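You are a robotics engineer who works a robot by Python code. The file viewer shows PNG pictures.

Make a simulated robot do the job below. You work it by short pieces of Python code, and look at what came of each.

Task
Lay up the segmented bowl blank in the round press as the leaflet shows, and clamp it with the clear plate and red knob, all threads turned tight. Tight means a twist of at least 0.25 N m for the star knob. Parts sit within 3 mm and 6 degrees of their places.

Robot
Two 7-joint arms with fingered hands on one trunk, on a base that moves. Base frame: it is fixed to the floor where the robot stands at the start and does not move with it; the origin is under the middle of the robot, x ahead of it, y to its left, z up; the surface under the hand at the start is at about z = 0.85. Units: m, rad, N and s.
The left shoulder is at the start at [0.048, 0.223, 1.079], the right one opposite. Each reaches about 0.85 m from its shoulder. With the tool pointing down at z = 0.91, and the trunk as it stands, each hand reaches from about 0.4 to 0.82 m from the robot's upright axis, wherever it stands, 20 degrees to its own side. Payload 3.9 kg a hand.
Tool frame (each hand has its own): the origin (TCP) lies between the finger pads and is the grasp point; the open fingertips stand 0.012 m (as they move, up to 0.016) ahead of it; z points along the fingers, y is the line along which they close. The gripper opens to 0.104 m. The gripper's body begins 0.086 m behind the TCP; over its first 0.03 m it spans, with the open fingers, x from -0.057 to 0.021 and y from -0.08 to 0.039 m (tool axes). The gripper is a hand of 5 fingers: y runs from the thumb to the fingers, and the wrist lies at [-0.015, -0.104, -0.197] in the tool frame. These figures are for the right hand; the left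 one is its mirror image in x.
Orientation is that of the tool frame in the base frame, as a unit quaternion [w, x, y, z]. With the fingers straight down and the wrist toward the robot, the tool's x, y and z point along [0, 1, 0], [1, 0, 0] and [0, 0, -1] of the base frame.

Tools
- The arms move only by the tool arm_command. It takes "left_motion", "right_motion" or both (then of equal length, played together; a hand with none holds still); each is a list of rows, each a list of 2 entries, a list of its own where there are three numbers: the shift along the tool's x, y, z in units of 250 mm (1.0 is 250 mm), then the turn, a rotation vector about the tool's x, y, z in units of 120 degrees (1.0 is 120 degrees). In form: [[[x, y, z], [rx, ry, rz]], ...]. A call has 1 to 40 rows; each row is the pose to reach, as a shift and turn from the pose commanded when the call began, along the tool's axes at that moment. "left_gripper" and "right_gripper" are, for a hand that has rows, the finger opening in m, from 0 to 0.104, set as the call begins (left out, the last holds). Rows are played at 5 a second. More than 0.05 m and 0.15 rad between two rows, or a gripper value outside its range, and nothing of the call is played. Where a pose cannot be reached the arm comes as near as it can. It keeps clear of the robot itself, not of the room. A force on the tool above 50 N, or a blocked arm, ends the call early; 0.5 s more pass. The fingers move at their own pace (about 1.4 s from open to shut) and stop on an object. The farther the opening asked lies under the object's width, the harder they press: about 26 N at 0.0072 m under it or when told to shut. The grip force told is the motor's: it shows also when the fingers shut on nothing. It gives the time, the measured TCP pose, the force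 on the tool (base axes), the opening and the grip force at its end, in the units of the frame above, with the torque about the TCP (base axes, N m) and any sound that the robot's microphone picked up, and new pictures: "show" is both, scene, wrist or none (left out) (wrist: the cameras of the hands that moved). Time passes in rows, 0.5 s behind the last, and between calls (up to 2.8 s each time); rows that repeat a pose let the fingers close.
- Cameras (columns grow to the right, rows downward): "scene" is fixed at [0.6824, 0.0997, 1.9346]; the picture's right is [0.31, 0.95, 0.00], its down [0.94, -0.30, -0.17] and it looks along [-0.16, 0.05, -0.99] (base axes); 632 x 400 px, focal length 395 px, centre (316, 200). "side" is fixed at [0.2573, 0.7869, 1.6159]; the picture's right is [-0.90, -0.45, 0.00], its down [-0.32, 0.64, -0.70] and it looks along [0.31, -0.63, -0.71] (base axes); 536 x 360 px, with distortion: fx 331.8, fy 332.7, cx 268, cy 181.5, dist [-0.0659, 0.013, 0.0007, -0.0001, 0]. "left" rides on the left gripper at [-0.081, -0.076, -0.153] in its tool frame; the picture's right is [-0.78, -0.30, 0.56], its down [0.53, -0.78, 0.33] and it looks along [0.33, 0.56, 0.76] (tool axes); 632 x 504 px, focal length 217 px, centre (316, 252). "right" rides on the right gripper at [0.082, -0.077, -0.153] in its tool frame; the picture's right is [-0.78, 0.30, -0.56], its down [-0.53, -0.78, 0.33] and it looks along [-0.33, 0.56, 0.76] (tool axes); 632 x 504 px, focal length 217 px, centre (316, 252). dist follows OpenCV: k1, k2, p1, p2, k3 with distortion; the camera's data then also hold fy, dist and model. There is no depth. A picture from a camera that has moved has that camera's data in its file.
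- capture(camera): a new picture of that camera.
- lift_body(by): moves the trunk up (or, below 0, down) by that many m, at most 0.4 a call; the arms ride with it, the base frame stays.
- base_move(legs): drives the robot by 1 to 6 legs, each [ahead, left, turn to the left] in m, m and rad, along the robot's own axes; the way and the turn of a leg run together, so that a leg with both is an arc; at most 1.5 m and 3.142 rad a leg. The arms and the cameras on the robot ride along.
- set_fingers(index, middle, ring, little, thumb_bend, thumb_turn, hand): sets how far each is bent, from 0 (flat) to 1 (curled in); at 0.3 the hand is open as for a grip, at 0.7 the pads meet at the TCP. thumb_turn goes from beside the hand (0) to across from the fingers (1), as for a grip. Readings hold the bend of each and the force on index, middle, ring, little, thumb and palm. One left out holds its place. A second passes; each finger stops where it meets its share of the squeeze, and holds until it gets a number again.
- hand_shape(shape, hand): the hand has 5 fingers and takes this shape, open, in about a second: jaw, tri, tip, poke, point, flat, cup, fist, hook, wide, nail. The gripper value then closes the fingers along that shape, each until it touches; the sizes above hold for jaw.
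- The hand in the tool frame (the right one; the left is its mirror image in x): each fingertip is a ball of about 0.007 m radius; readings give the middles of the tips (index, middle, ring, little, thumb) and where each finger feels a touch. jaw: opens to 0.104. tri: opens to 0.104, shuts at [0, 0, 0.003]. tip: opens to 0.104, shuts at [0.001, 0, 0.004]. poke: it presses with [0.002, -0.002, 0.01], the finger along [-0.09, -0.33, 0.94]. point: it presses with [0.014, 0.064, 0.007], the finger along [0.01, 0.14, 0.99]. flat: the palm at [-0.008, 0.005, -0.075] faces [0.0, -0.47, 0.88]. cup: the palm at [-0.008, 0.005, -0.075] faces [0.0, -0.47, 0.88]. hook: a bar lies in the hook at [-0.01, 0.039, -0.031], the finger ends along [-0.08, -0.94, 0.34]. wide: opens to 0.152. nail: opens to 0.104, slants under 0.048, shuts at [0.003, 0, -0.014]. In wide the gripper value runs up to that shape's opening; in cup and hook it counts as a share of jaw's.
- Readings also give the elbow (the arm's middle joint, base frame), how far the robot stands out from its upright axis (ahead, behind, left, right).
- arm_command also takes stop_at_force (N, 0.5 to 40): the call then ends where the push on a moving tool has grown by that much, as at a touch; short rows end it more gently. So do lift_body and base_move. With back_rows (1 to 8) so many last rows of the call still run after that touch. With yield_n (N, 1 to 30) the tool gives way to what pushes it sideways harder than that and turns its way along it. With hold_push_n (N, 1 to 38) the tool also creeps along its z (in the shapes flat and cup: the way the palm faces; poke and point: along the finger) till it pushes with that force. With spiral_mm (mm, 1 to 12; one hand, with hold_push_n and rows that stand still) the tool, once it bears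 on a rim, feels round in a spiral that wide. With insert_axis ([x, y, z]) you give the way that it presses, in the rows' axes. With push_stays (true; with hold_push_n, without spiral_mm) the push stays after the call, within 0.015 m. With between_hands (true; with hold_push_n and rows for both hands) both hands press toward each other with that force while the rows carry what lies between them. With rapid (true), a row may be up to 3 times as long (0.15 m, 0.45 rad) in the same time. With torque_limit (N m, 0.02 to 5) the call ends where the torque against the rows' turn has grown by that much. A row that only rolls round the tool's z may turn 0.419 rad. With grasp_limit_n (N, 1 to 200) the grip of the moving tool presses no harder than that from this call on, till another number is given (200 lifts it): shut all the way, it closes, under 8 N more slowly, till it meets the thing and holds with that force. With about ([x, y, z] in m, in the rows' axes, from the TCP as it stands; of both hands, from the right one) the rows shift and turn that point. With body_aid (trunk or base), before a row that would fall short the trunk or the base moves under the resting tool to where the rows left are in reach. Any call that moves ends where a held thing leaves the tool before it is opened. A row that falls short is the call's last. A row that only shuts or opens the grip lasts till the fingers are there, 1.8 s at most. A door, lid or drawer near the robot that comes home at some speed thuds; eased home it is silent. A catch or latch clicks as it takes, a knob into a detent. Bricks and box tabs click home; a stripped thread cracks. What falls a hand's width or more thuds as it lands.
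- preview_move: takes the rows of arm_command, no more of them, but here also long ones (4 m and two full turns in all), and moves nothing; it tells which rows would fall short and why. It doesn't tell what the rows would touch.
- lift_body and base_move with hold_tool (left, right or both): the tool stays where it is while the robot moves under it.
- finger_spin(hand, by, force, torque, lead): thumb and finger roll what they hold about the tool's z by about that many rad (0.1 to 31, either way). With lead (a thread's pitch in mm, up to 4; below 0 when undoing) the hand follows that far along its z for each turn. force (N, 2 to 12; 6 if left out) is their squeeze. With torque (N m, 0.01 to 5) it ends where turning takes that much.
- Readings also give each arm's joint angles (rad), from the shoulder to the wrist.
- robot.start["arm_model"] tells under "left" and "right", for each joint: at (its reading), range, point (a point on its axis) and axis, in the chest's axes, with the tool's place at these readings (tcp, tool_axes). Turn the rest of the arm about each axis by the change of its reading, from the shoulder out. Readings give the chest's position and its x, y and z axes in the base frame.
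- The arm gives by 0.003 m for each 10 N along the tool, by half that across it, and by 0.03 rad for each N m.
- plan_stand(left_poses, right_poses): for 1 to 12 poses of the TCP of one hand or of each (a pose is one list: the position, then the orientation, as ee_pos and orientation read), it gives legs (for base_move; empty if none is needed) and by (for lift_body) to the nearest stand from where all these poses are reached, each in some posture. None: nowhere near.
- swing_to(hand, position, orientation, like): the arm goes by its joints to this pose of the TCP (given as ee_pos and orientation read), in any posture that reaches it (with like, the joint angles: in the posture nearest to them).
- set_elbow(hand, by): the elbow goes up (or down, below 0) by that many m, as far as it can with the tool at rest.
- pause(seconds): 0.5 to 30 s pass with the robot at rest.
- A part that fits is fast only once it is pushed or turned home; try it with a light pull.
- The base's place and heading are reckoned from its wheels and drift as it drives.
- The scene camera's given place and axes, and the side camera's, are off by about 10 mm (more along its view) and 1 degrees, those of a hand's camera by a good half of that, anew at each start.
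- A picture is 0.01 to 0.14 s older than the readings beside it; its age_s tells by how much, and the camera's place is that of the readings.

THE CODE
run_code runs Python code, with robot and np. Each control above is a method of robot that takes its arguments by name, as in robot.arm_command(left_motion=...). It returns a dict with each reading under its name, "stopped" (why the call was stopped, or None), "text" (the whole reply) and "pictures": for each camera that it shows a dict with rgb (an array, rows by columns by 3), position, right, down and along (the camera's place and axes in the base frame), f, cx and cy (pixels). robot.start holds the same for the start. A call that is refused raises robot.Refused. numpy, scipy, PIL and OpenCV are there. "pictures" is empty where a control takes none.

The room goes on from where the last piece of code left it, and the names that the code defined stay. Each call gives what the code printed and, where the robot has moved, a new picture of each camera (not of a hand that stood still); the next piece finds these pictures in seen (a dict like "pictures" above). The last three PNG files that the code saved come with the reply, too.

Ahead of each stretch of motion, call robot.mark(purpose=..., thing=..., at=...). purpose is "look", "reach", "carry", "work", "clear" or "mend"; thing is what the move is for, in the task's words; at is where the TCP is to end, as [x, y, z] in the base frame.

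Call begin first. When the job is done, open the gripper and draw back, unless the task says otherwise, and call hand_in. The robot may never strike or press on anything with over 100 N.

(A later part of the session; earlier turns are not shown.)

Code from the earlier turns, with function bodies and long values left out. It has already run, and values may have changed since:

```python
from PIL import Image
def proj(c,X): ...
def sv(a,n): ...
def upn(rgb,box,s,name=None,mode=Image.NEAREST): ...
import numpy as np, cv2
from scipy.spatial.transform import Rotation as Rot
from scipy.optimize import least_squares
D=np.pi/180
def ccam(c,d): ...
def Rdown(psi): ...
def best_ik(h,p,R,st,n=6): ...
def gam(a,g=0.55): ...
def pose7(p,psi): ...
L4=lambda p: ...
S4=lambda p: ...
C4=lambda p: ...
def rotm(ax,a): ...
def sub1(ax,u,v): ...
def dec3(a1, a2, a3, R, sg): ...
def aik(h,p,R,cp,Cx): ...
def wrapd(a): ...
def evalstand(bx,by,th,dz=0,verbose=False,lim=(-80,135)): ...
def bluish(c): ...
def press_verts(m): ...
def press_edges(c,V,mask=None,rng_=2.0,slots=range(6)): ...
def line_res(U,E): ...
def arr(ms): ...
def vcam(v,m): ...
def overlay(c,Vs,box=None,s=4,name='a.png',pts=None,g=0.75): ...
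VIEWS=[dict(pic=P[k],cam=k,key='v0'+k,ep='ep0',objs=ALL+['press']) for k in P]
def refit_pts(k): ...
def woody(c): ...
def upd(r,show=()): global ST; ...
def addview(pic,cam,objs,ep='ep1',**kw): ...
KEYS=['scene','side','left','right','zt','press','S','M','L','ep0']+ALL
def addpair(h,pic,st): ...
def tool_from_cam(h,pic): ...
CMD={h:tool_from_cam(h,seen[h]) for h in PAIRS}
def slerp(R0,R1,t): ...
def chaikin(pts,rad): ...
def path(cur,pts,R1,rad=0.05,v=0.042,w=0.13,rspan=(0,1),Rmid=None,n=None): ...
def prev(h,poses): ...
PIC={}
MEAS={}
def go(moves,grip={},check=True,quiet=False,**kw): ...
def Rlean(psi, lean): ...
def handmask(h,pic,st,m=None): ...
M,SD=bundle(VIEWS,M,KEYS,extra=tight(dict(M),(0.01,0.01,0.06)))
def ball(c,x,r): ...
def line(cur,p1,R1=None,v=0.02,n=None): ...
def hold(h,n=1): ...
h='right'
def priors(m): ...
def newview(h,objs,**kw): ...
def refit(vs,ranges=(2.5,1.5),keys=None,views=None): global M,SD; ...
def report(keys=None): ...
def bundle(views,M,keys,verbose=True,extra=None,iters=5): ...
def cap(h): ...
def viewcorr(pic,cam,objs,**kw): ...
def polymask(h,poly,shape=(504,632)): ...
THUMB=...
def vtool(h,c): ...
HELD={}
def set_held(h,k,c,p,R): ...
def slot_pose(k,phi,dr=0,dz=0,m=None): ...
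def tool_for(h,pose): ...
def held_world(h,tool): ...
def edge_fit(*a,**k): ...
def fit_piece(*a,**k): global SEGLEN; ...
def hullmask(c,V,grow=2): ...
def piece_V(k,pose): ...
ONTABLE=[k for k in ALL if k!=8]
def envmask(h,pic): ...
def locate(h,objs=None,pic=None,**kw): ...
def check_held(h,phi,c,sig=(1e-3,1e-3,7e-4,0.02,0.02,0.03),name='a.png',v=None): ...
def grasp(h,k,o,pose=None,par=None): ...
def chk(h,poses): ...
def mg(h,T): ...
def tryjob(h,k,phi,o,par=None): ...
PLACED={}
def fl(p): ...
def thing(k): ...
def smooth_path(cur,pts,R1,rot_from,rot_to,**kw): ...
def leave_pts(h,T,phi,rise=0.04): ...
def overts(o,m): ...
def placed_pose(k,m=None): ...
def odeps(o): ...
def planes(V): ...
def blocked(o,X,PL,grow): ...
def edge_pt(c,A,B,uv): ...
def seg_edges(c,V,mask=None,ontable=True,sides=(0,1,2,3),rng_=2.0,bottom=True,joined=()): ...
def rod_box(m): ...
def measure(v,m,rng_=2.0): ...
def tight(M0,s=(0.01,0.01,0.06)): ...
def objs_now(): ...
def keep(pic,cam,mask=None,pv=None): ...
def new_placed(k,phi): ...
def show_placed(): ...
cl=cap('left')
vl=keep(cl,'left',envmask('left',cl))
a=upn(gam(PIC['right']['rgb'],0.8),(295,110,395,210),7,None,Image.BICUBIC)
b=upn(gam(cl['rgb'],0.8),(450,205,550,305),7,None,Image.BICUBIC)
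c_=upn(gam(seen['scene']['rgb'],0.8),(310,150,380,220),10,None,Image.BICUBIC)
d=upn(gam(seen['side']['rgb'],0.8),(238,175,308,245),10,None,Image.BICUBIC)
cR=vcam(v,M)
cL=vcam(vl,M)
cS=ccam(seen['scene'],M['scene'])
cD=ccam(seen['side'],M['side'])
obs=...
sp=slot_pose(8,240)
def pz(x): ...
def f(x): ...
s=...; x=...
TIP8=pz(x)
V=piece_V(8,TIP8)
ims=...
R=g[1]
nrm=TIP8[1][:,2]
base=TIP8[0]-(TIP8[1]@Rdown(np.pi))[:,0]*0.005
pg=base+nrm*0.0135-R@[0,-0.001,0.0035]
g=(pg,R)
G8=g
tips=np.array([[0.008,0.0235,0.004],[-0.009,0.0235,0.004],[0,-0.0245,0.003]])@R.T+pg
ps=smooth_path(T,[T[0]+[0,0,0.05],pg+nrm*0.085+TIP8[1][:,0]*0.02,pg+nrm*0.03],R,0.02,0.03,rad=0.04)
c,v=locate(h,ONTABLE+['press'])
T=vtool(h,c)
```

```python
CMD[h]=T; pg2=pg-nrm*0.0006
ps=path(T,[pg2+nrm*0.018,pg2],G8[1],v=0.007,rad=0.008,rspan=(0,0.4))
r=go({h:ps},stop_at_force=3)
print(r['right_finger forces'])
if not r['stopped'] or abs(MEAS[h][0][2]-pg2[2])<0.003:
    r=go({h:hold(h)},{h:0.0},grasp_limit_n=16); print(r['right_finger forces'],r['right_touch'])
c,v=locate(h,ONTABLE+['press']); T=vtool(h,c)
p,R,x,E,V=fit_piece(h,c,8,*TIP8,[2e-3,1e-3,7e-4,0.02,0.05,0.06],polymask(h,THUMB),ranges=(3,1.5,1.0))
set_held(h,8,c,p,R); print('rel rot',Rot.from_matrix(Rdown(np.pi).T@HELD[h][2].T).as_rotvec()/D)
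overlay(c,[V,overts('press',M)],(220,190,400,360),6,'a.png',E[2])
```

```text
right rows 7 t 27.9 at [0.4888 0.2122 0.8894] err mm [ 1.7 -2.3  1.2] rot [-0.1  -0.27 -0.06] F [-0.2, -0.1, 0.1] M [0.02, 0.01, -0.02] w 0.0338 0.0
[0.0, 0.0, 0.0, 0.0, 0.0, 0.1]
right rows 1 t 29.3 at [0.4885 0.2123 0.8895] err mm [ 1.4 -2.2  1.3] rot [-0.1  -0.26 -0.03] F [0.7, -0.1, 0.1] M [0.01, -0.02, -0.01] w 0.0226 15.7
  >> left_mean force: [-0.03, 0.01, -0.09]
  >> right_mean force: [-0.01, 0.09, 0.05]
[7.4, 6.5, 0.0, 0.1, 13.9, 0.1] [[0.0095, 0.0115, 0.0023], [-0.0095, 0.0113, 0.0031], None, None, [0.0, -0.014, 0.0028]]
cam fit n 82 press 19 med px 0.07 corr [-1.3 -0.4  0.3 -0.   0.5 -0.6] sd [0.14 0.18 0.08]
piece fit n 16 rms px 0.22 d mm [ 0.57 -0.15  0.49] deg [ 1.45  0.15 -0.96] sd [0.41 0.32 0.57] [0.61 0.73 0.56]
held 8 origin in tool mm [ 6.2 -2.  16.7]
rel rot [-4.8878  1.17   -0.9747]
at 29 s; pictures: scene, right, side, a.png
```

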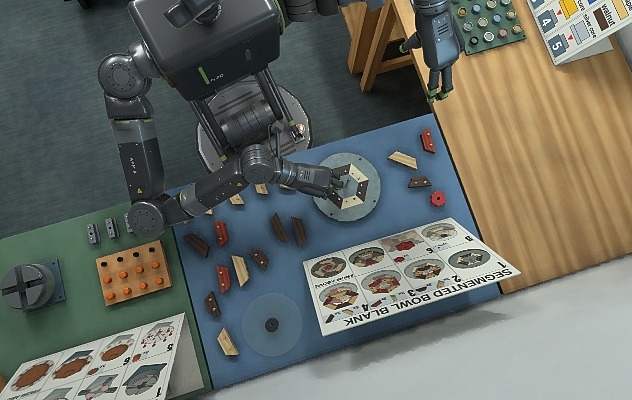

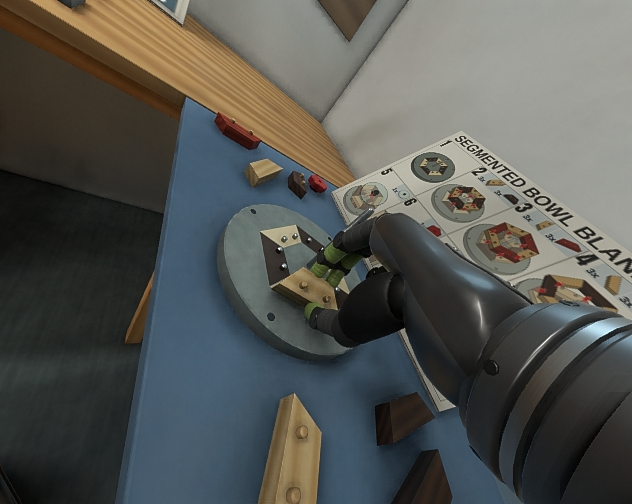

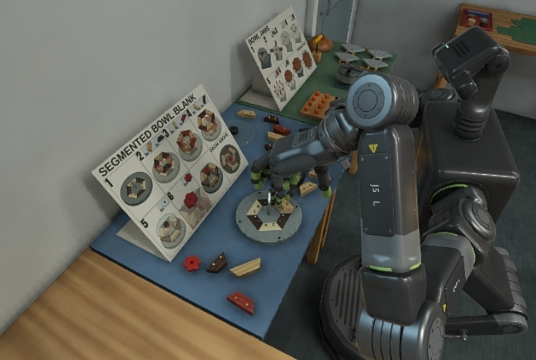

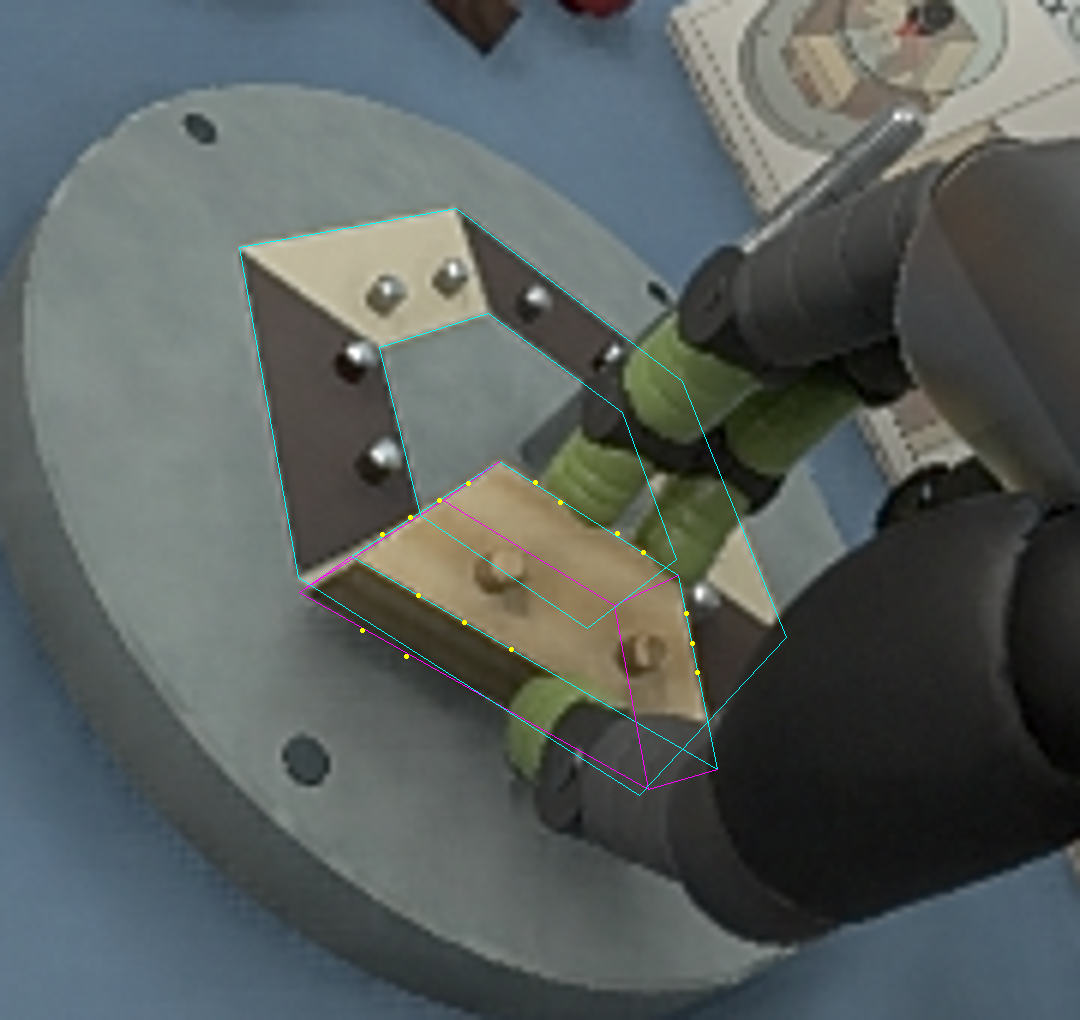

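```python
CMD[h]=T
pA,RA=tool_for(h,slot_pose(8,240,0.0003,0.0095))
ps=[(T[0]+[0,0,0.002],T[1])]; ps+=path(ps[-1],[pA],RA,v=0.004,w=0.1)
r=go({h:ps}); print(r['right_finger forces'])
c,v=locate(h,ONTABLE+['press']); p,R,T=check_held(h,240,c,v=v)
```

```text
right rows 6 t 30.9 at [0.489  0.2165 0.894 ] err mm [-1.6 -1.3 -0.1] rot [-0.01  0.03  0.14] F [-0.4, 0.2, -0.8] M [0.0, -0.01, 0.02] w 0.0224 16.0
[7.3, 6.6, 0.1, 0.2, 13.9, 0.0]
cam fit n 104 press 21 med px 0.08 corr [ 0.  -0.4  0.9  0.7  2.6 -0.2] sd [0.19 0.18 0.06]
piece fit n 16 rms px 0.34 d mm [0.16 0.01 0.08] deg [-0.06 -0.2   0.  ] sd [0.39 0.29 0.55] [0.57 0.67 0.51]
piece vs slot (u,v,z) mm [ 1.31 -0.24  9.27] [ 0.03 -0.12  0.11]
at 31 s; pictures: scene, right, side, a.png
```

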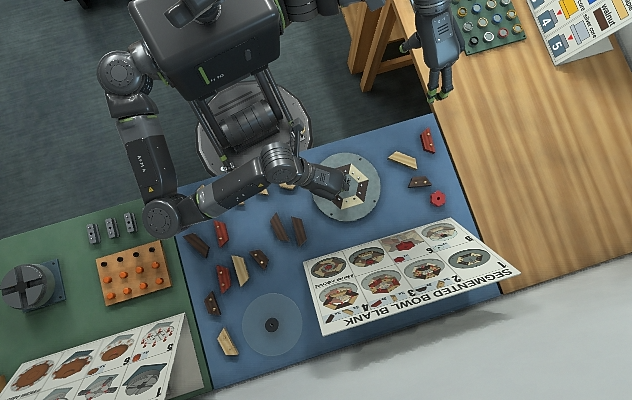

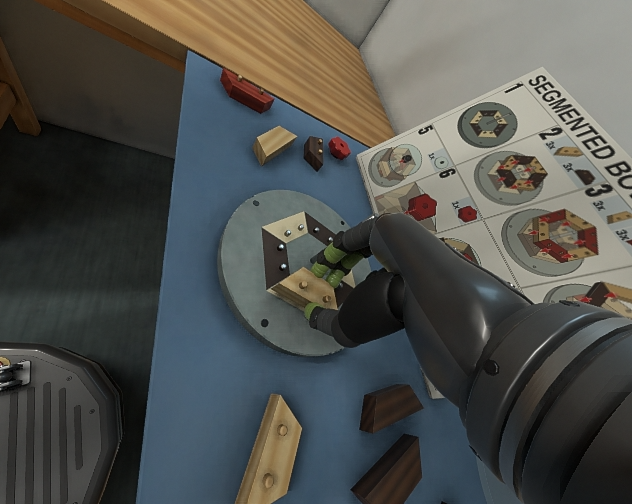

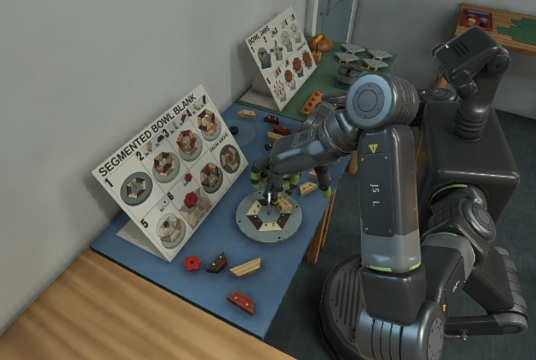

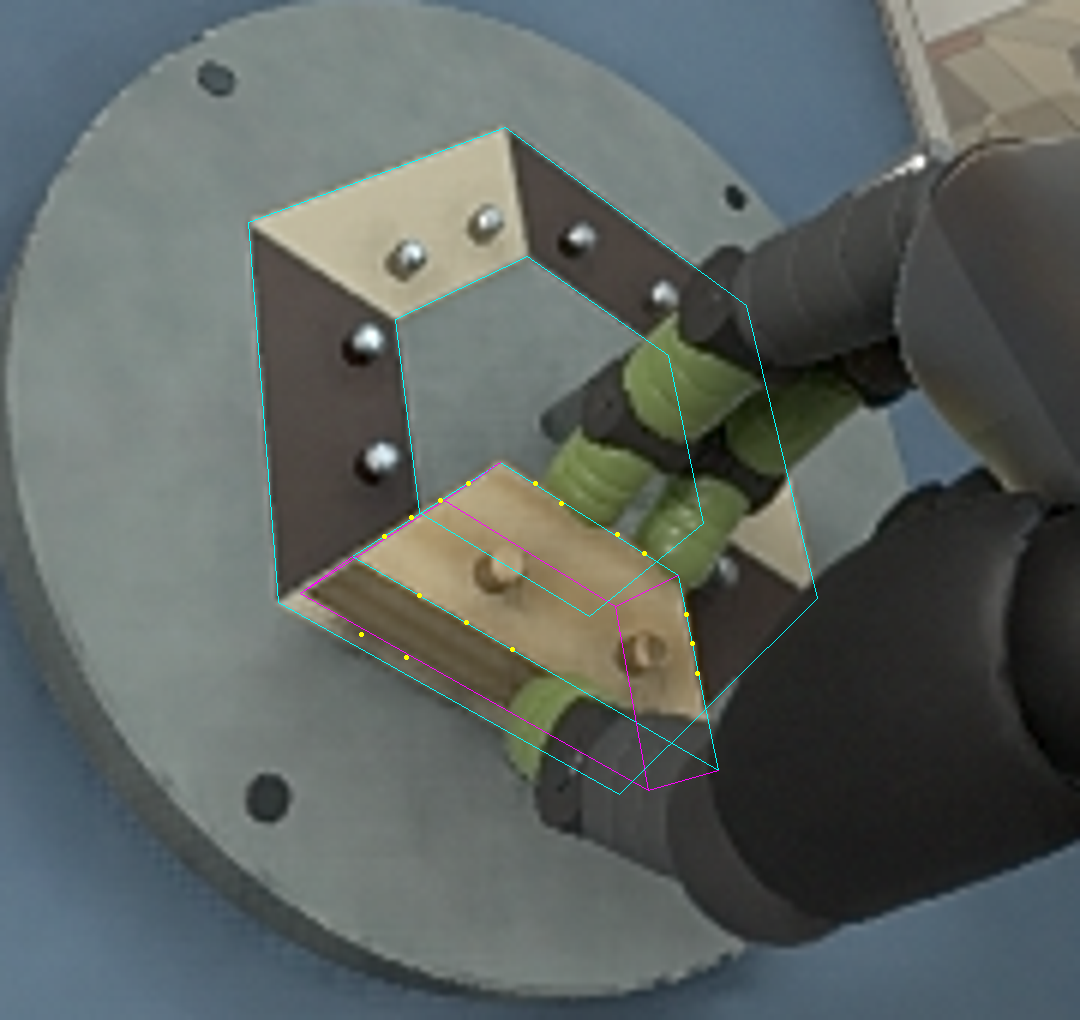

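```python
set_held(h,8,c,p,R); CMD[h]=T
pA,RA=tool_for(h,slot_pose(8,240,0,0.008)); pE,_=tool_for(h,slot_pose(8,240,0,-0.002))
ps=[(pA,RA)]+line((pA,RA),pE,v=0.003)
r=go({h:ps},stop_at_force=5); print(r['right_finger forces'])
c,v=locate(h,ONTABLE+['press']); p,R,T=check_held(h,240,c,v=v)
```

```text
held 8 origin in tool mm [ 6.2 -2.1 16.6]
STOPPED: stopped in row 6 (right hand): the force on the tool changed by as much as was asked; the commanded pose now lies on the row's line, as far along as the tool got
right rows 7 t 32.5 at [0.491  0.2177 0.89  ] err mm [ 0.2 -0.5  7.4] rot [-0.13  0.06  0.03] F [-0.3, -0.2, -0.5] M [-0.03, 0.0, 0.03] w 0.0222 16.6
[7.2, 6.4, 0.0, 0.1, 14.5, 0.1]
cam fit n 102 press 21 med px 0.08 corr [-0.9 -0.4  0.4  0.   0.5 -0.5] sd [0.18 0.17 0.06]
piece fit n 17 rms px 0.14 d mm [ 0.12  0.2  -0.06] deg [ 0.32  0.03 -0.22] sd [0.36 0.28 0.52] [0.56 0.55 0.49]
piece vs slot (u,v,z) mm [0.17 0.04 4.77] [ 0.37 -0.11 -0.19]
at 33 s; pictures: scene, right, side, a.png
```

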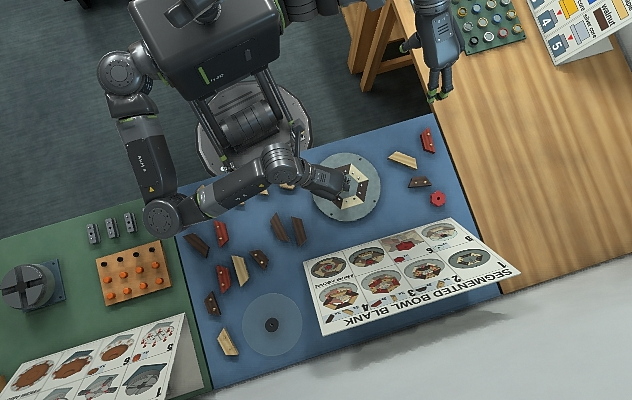

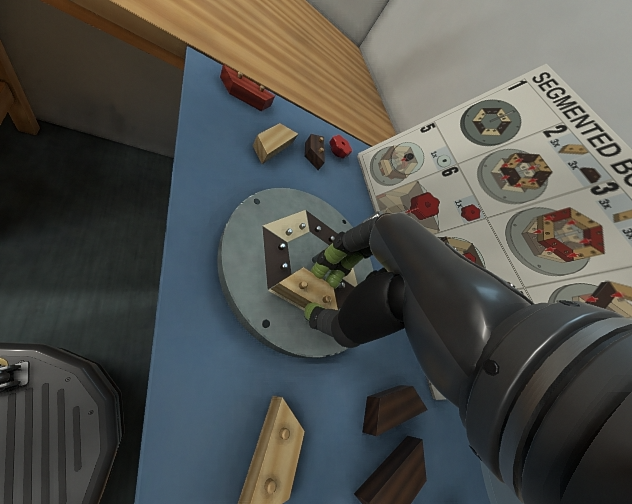

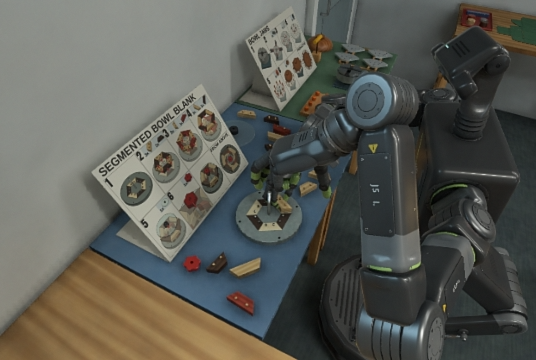

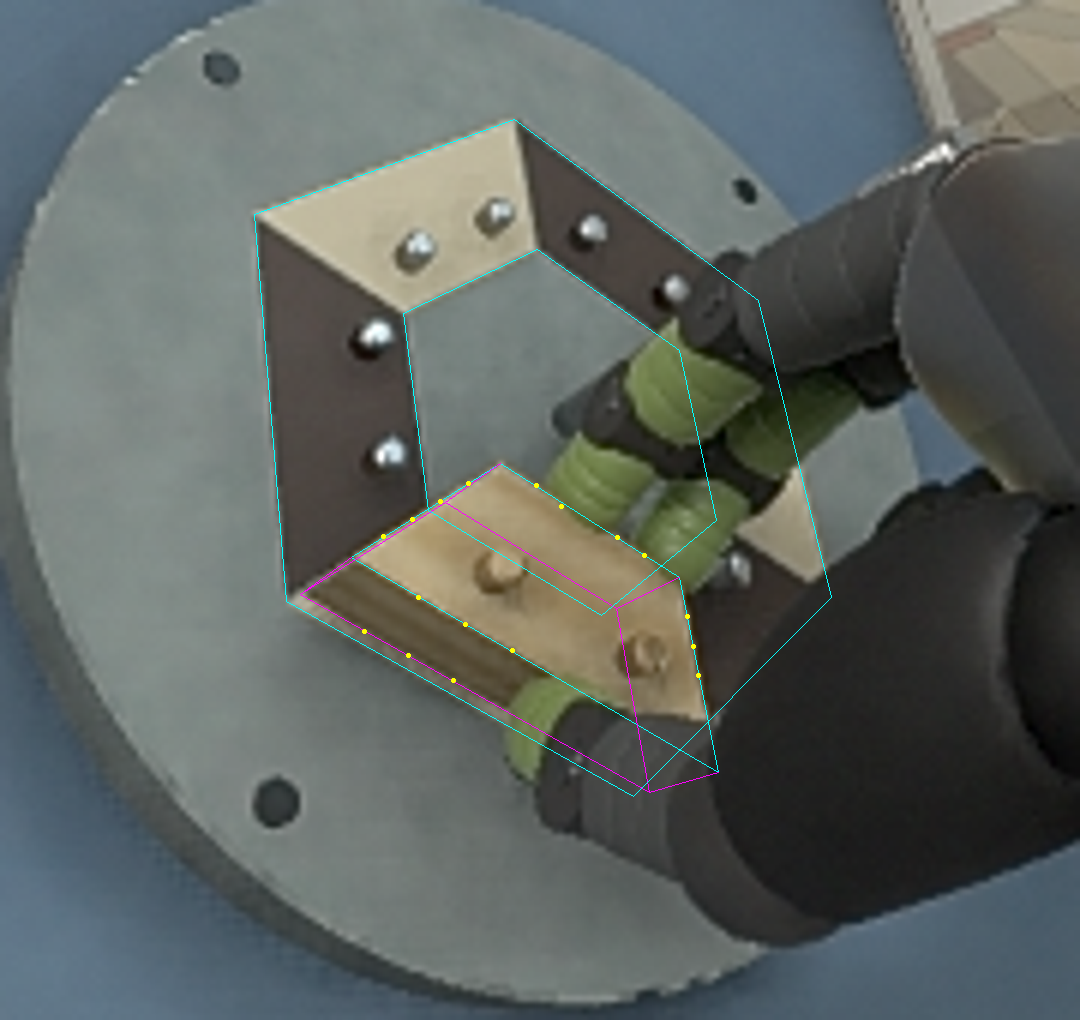

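```python
def circ(ctr,r,n=24):
    t=np.linspace(0,2*np.pi,n+1); return np.c_[ctr[0]+r*np.cos(t),ctr[1]+r*np.sin(t),np.full(n+1,ctr[2])]
def pins(ur,vr,prof,slots=range(6)):
    out=[]
    for s in slots:
        p,R=slot_pose(8,60*s)
        for sg in (-1,1):
            b=p+R@[ur-0.044,sg*vr,0]
            out+=[circ(b+[0,0,z],r) for z,r in prof]
    return out
prof=[(0,0.003),(0.004,0.003),(0.006,0.0015)]
v6=[w for w in VIEWS if w['key']=='v8right'][0]; v9=[w for w in VIEWS if w['key']=='v9right'][0]
overlay(vcam(v6,M),pins(0.039,0.0110,prof),(275,70,345,140),16,'a.png')
overlay(c,pins(0.039,0.0110,prof),(260,210,340,290),14,'b.png')
upn(gam(v6['pic']['rgb'],0.75),(275,70,345,140),16,'c.png',Image.LANCZOS)
```

```text
at 33 s; pictures: a.png, b.png, c.png
```

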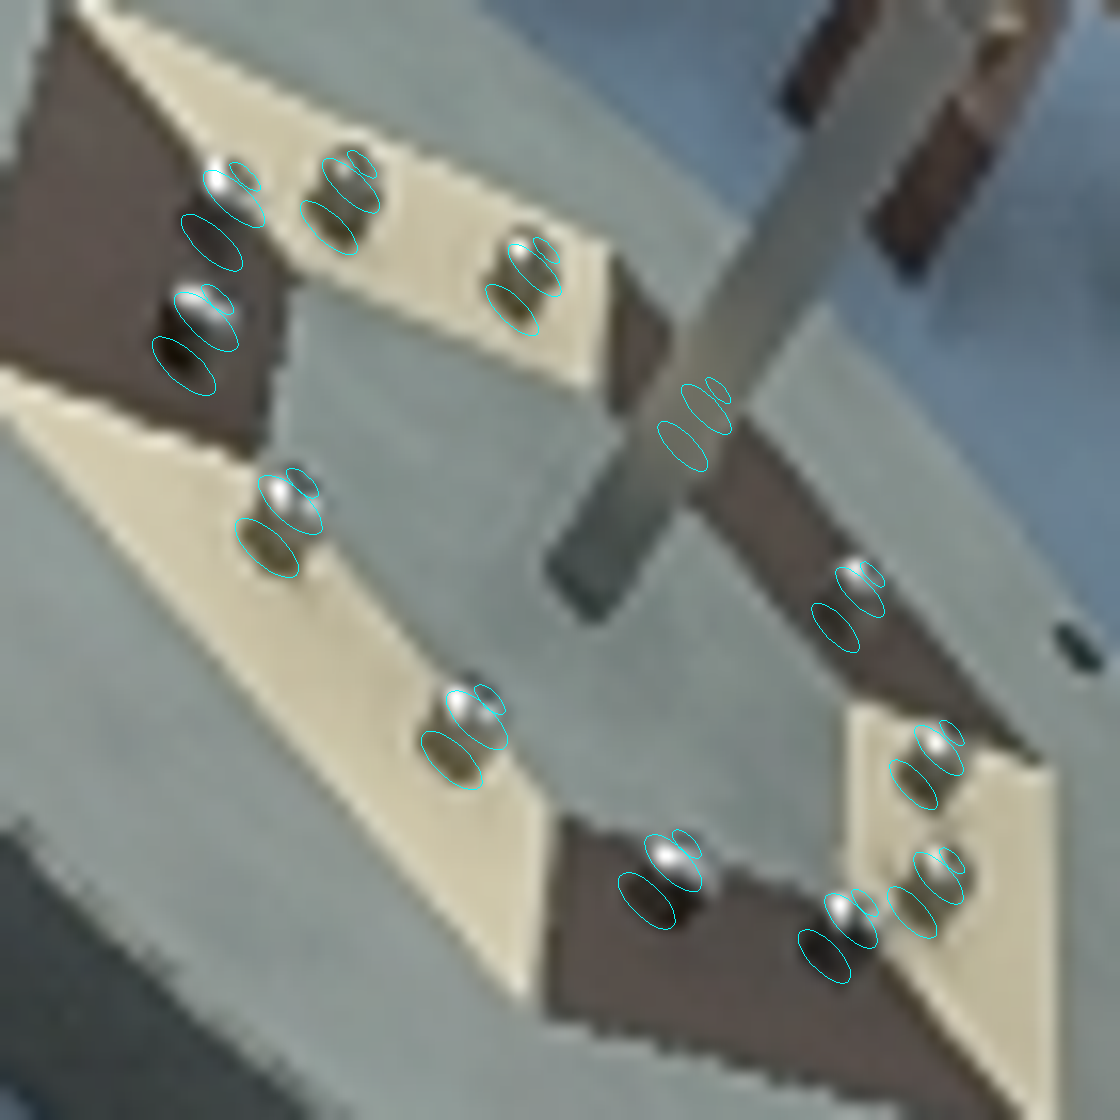

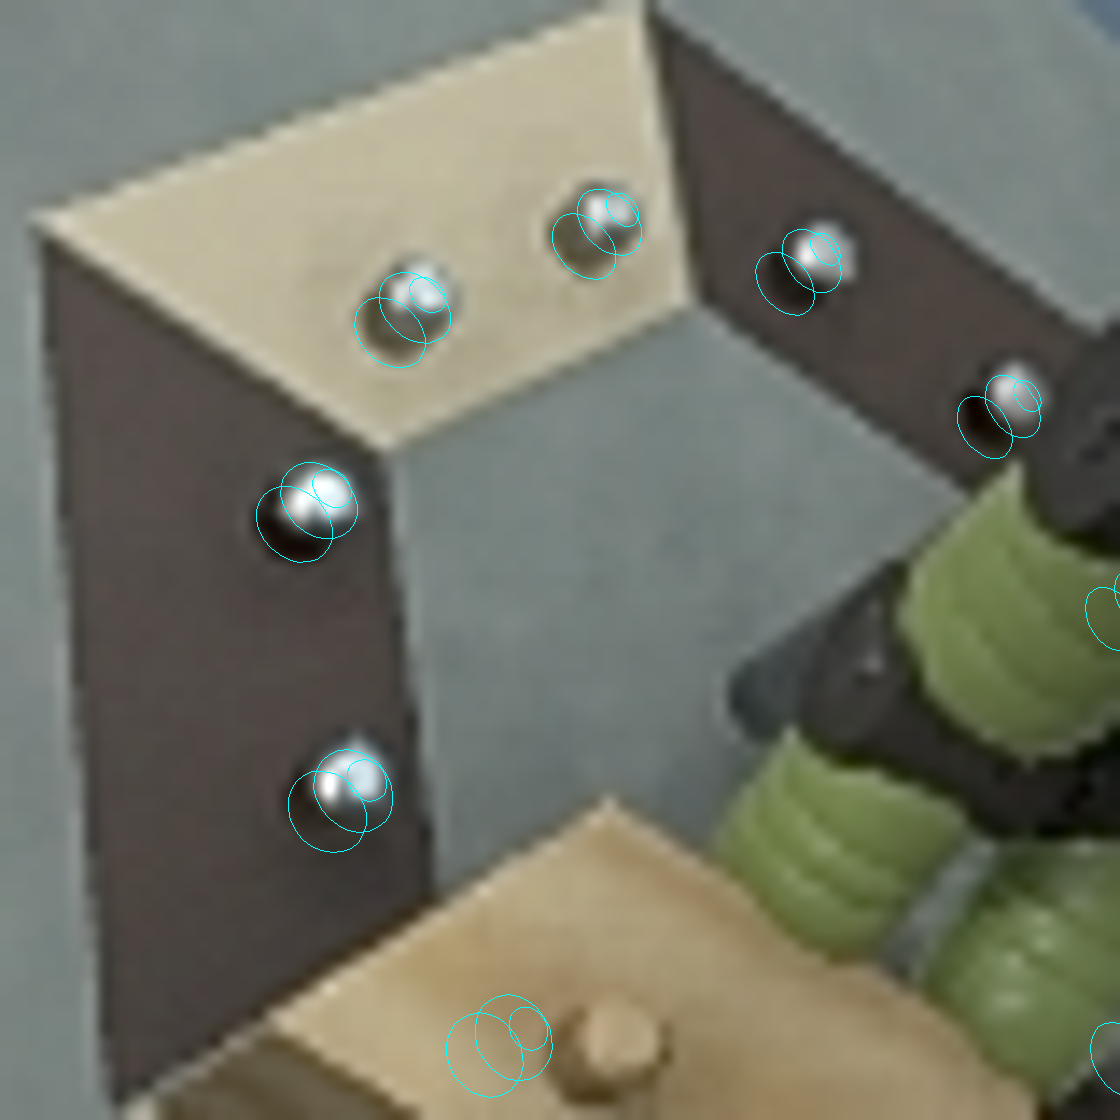

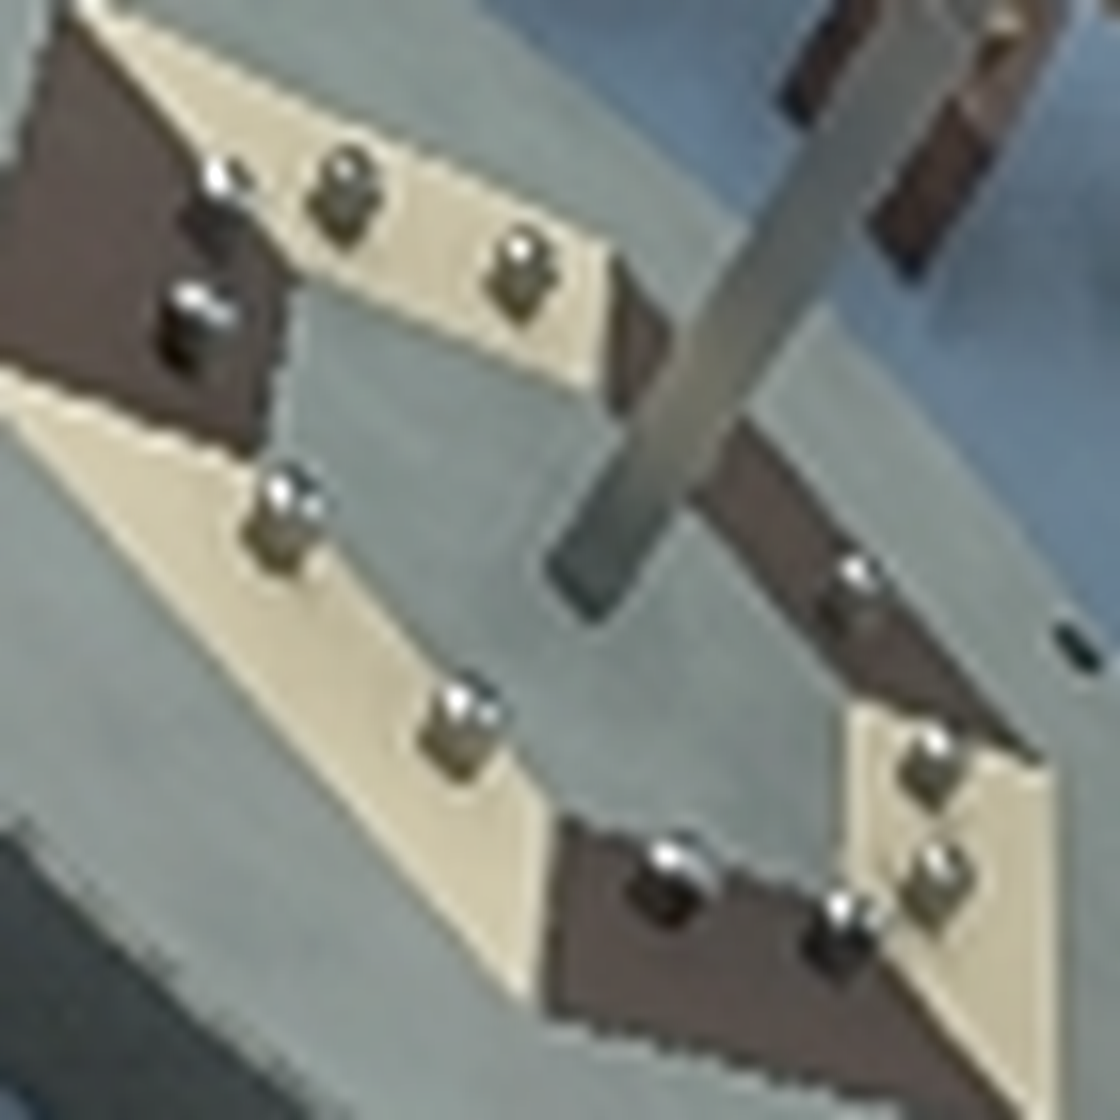

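```python
CMD[h]=T; T_a=T
ps=line(T,T[0]+[0,0,-0.0038],v=0.002); ps+=[ps[-1]]*2
r=go({h:ps}); print(r['right_finger forces'])
sp=slot_pose(8,240); print('force in slot axes',np.array(r['right_mean force'])@sp[1],'moment',np.array(r['right_moment'])@sp[1])
c,v=locate(h,ONTABLE+['press']); p,R,T=check_held(h,240,c,v=v)
```

```text
right rows 6 t 33.8 at [0.4903 0.2192 0.8863] err mm [-0.3  0.8  0.7] rot [ 0.03  0.12 -0.01] F [-0.9, -0.4, 0.2] M [-0.03, 0.01, -0.02] w 0.0222 16.1
  >> left_mean force: [-0.18, -0.25, -0.04]
  >> right_mean force: [-0.6, -1.41, 0.33]
[7.0, 6.3, 0.0, 0.0, 14.8, 0.1]
force in slot axes [1.5211 0.1855 0.33  ] moment [ 0.0063 -0.031  -0.02  ]
cam fit n 102 press 21 med px 0.09 corr [ 0.3  1.1  0.   0.6  1.8 -1.2] sd [0.17 0.17 0.06]
piece fit n 14 rms px 0.16 d mm [0.18 0.16 0.02] deg [ 0.38 -0.13 -0.7 ] sd [0.41 0.29 0.55] [0.57 0.69 0.53]
piece vs slot (u,v,z) mm [0.18 0.37 1.71] [ 0.43 -0.24 -0.65]
at 34 s; pictures: scene, right, side, a.png
```

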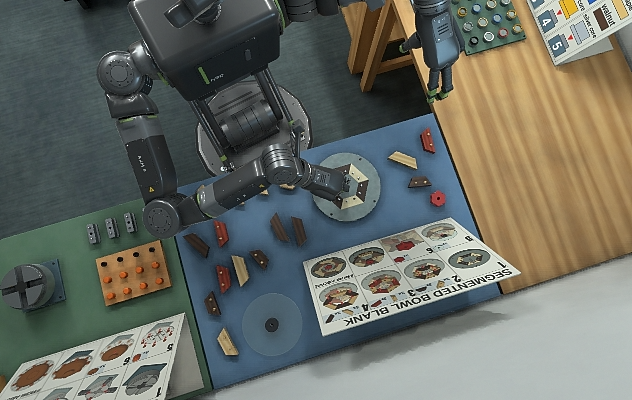

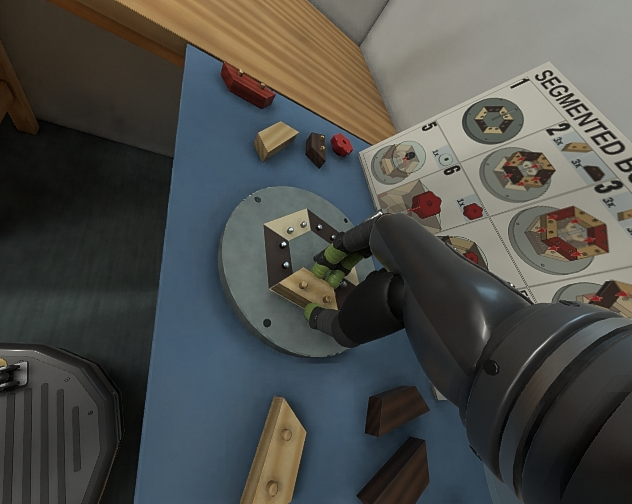

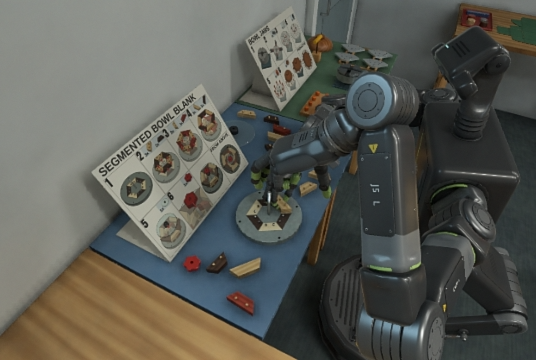

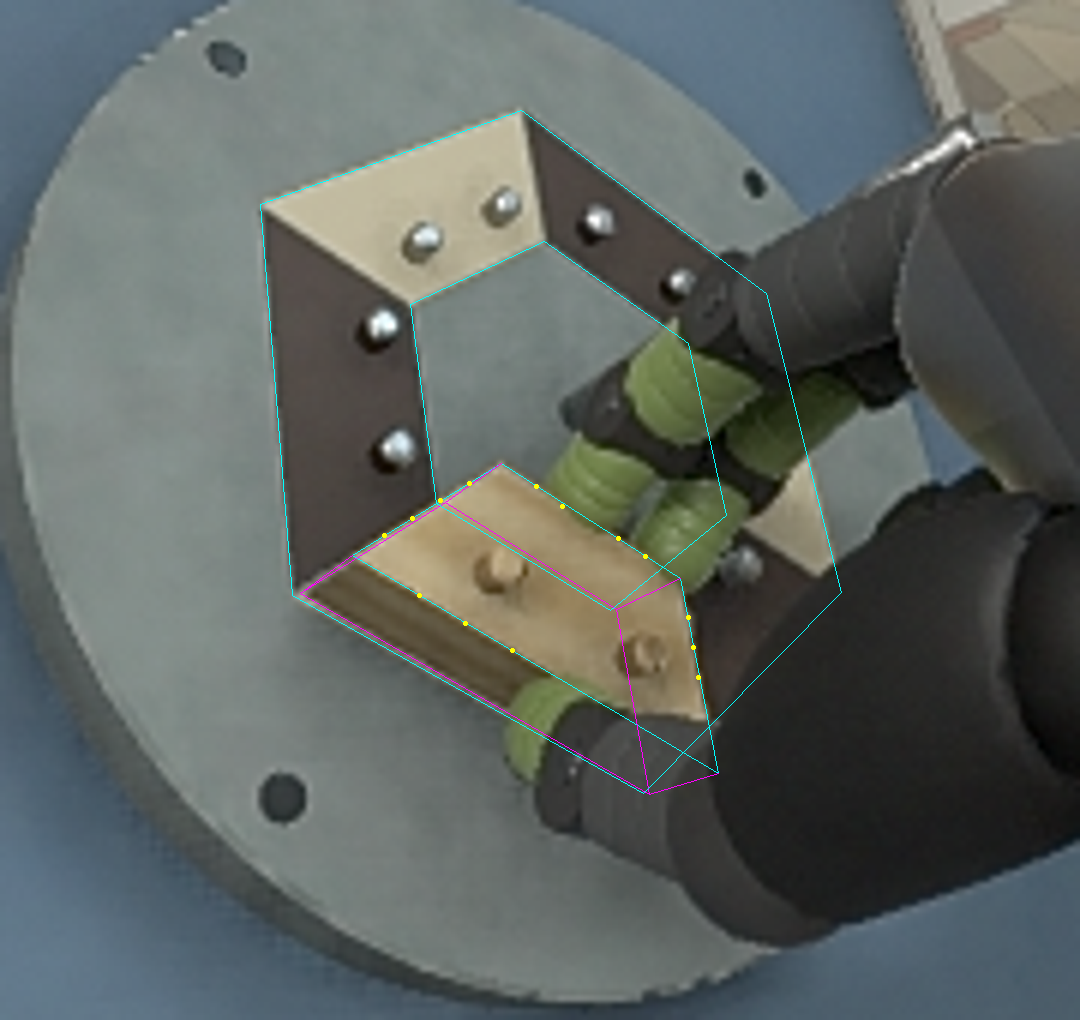

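```python
p1=CMD[h][0]+[0,0,-0.003]+sp[1][:,0]*0.0003
ps=line(CMD[h],p1,v=0.003); ps+=[ps[-1]]
r=go({h:ps}); print(r['right_finger forces'])
c,v=locate(h,ONTABLE+['press']); p,R,T=check_held(h,240,c,v=v,name=None)
if r['right_ft_force'][2]>2:
    robot.mark(purpose='clear',thing=thing(8),at=fl(T[0]+[0,0,0.05]))
    r=go({h:hold(h,2)},{h:0.033}); print(r['right_finger forces'],r['right_fingertips'],r.get('right_touch'))
    c,v=locate(h,ONTABLE+['press']); T=vtool(h,c)
    p,R,x,E,V=fit_piece(h,c,8,*sp,[1e-3,1e-3,7e-4,0.03,0.03,0.03],polymask(h,THUMB),ranges=(2.5,1.5,1.0))
    overlay(c,[V,overts('press',M)],(220,190,400,360),6,'a.png',E[2])
```

```text
right rows 4 t 34.7 at [0.4905 0.2181 0.8857] err mm [0.1 0.  3.1] rot [ 0.14 -0.04  0.13] F [-0.7, -0.8, 3.9] M [-0.01, 0.04, -0.03] w 0.0218 16.6
[8.0, 6.3, 0.0, 0.0, 15.5, 0.1]
cam fit n 102 press 21 med px 0.08 corr [-0.5 -0.3  0.7 -1.1  1.4  0.7] sd [0.17 0.17 0.06]
piece fit n 14 rms px 0.20 d mm [0.1  0.41 0.12] deg [ 0.24 -0.05 -0.77] sd [0.41 0.29 0.56] [0.59 0.7  0.56]
piece vs slot (u,v,z) mm [-0.07  0.25  0.67] [ 0.31 -0.04 -0.7 ]
right rows 2 t 36.3 at [0.4884 0.2174 0.8834] err mm [-2.  -0.7  0.7] rot [ 0.42 -0.12  0.24] F [-3.4, -5.8, 0.6] M [0.26, -0.11, 0.03] w 0.0324 0.1
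  >> left_mean force: [-0.26, -0.15, -0.08]
  >> right_mean force: [-2.35, -3.23, 1.99]
[7.0, 0.1, 0.0, 0.1, 0.1, 0.0] [[0.0081, 0.0207, 0.0041], [-0.0088, 0.0217, 0.0034], [-0.0248, -0.0047, -0.0661], [-0.0366, -0.0058, -0.071], [0.0004, -0.0239, 0.0035]] [[0.0077, 0.0456, -0.0339], None, None, None, None]
cam fit n 102 press 21 med px 0.08 corr [ 0.1  0.5  0.6 -0.3  0.8 -1. ] sd [0.17 0.17 0.06]
piece fit n 18 rms px 0.13 d mm [0.26 0.14 0.37] deg [ 1.02 -0.44  0.5 ] sd [0.38 0.28 0.53] [0.6  0.57 0.48]
at 36 s; pictures: scene, right, side, a.png
```

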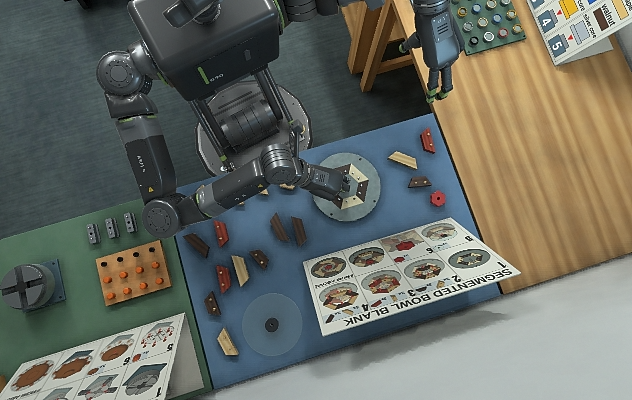

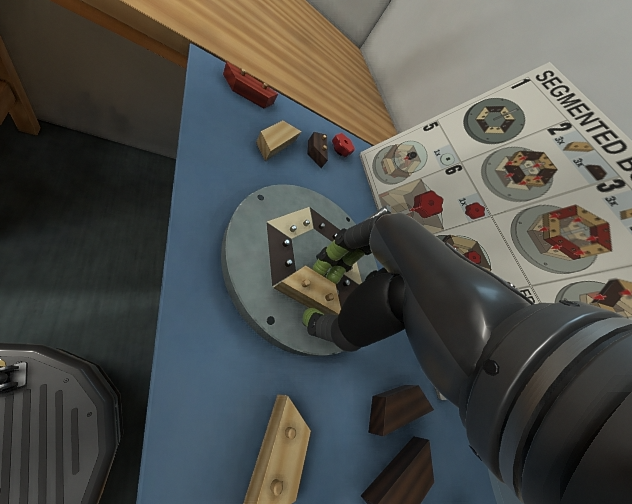

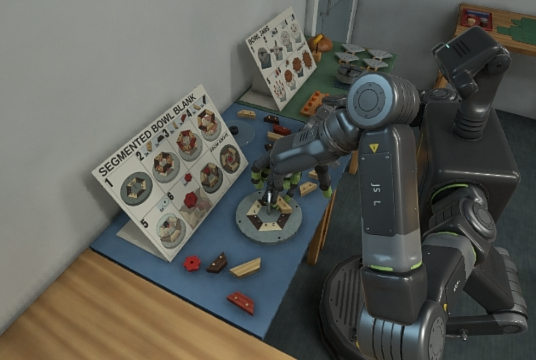

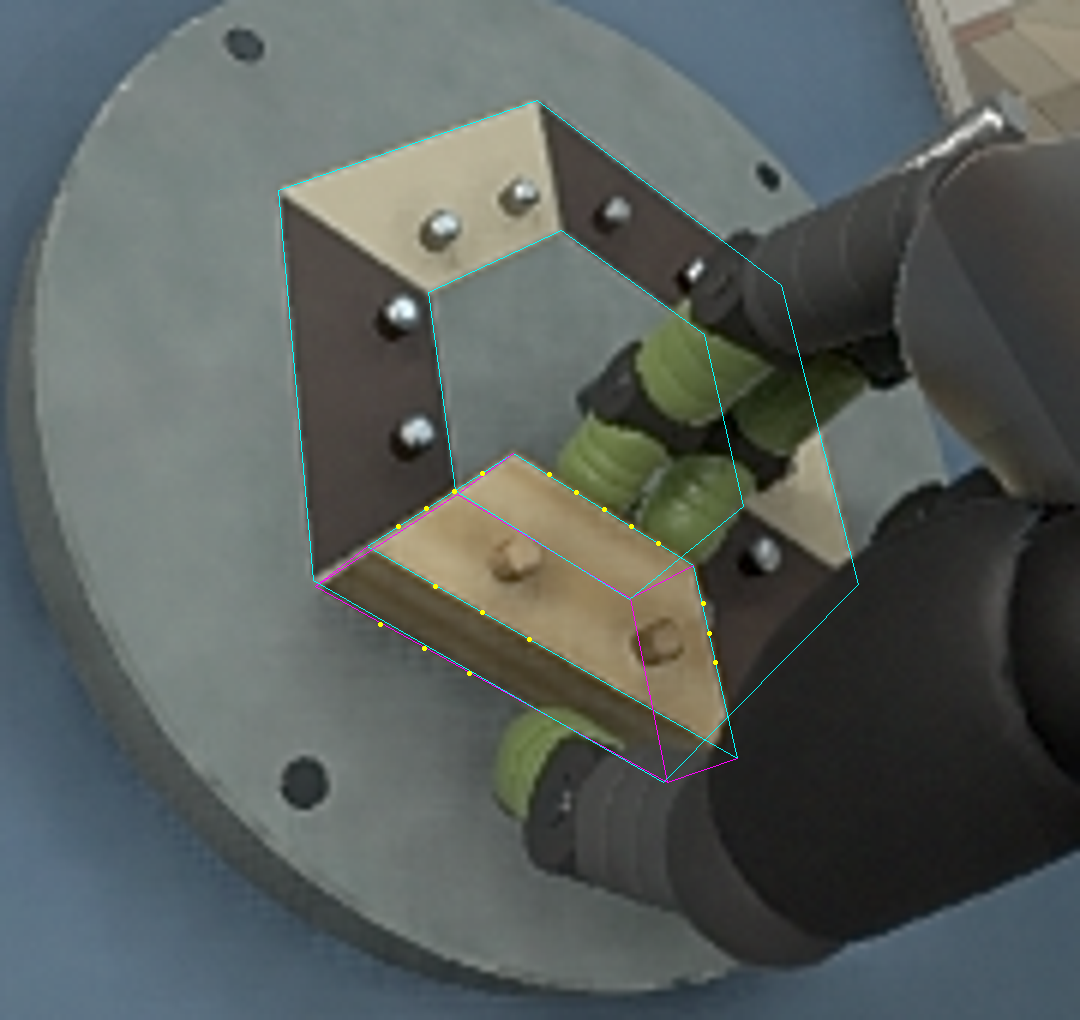

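```python
HELD[h]=None
def leanby(T,deg,d): return (T[0]+np.array(d),T[1]@Rot.from_rotvec([-deg*D,0,0]).as_matrix())
c0=CMD[h]
ps=[leanby(c0,3,[0,0,0.001]),leanby(c0,6,[0,0,0.0025]),leanby(c0,8,[0,0,0.006])]
r=go({h:ps}); print(r['right_finger forces'],r['right_fingertips'],r.get('right_touch'))
c,v=locate(h,ONTABLE+['press']); T=vtool(h,c)
p,R,x,E,V=fit_piece(h,c,8,*sp,[1e-3,1e-3,7e-4,0.03,0.03,0.03],polymask(h,THUMB),ranges=(2.5,1.5,1.0))
print('tips in piece',((np.array(r['right_fingertips'])[[0,1,4]]@T[1].T+T[0]-p)@R*1e3).round(1))
overlay(c,[V,overts('press',M)],(220,190,400,360),6,'a.png',E[2])
```

```text
right rows 3 t 37.6 at [0.4902 0.2184 0.8906] err mm [-0.2  0.3  1.9] rot [ 0.04  0.41 -0.19] F [-1.2, 0.5, -0.5] M [-0.01, -0.01, 0.0] w 0.0332 0.0
[0.0, 0.0, 0.0, 0.0, 0.0, 0.1] [[0.0087, 0.0219, 0.0036], [-0.0088, 0.0217, 0.0034], [-0.0251, -0.004, -0.0649], [-0.0366, -0.0058, -0.071], [0.0004, -0.0239, 0.0035]] None
cam fit n 92 press 22 med px 0.07 corr [-0.3  0.   0.8  1.5  1.2  0.2] sd [0.17 0.19 0.07]
piece fit n 16 rms px 0.12 d mm [0.24 0.16 0.49] deg [ 0.54 -0.35  0.78] sd [0.44 0.28 0.52] [0.61 0.65 0.55]
tips in piece [[-23.6  -2.7  23.5]
 [-23.4  14.8  23. ]
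 [ 21.    5.3  12.8]]
at 38 s; pictures: scene, right, side, a.png
```

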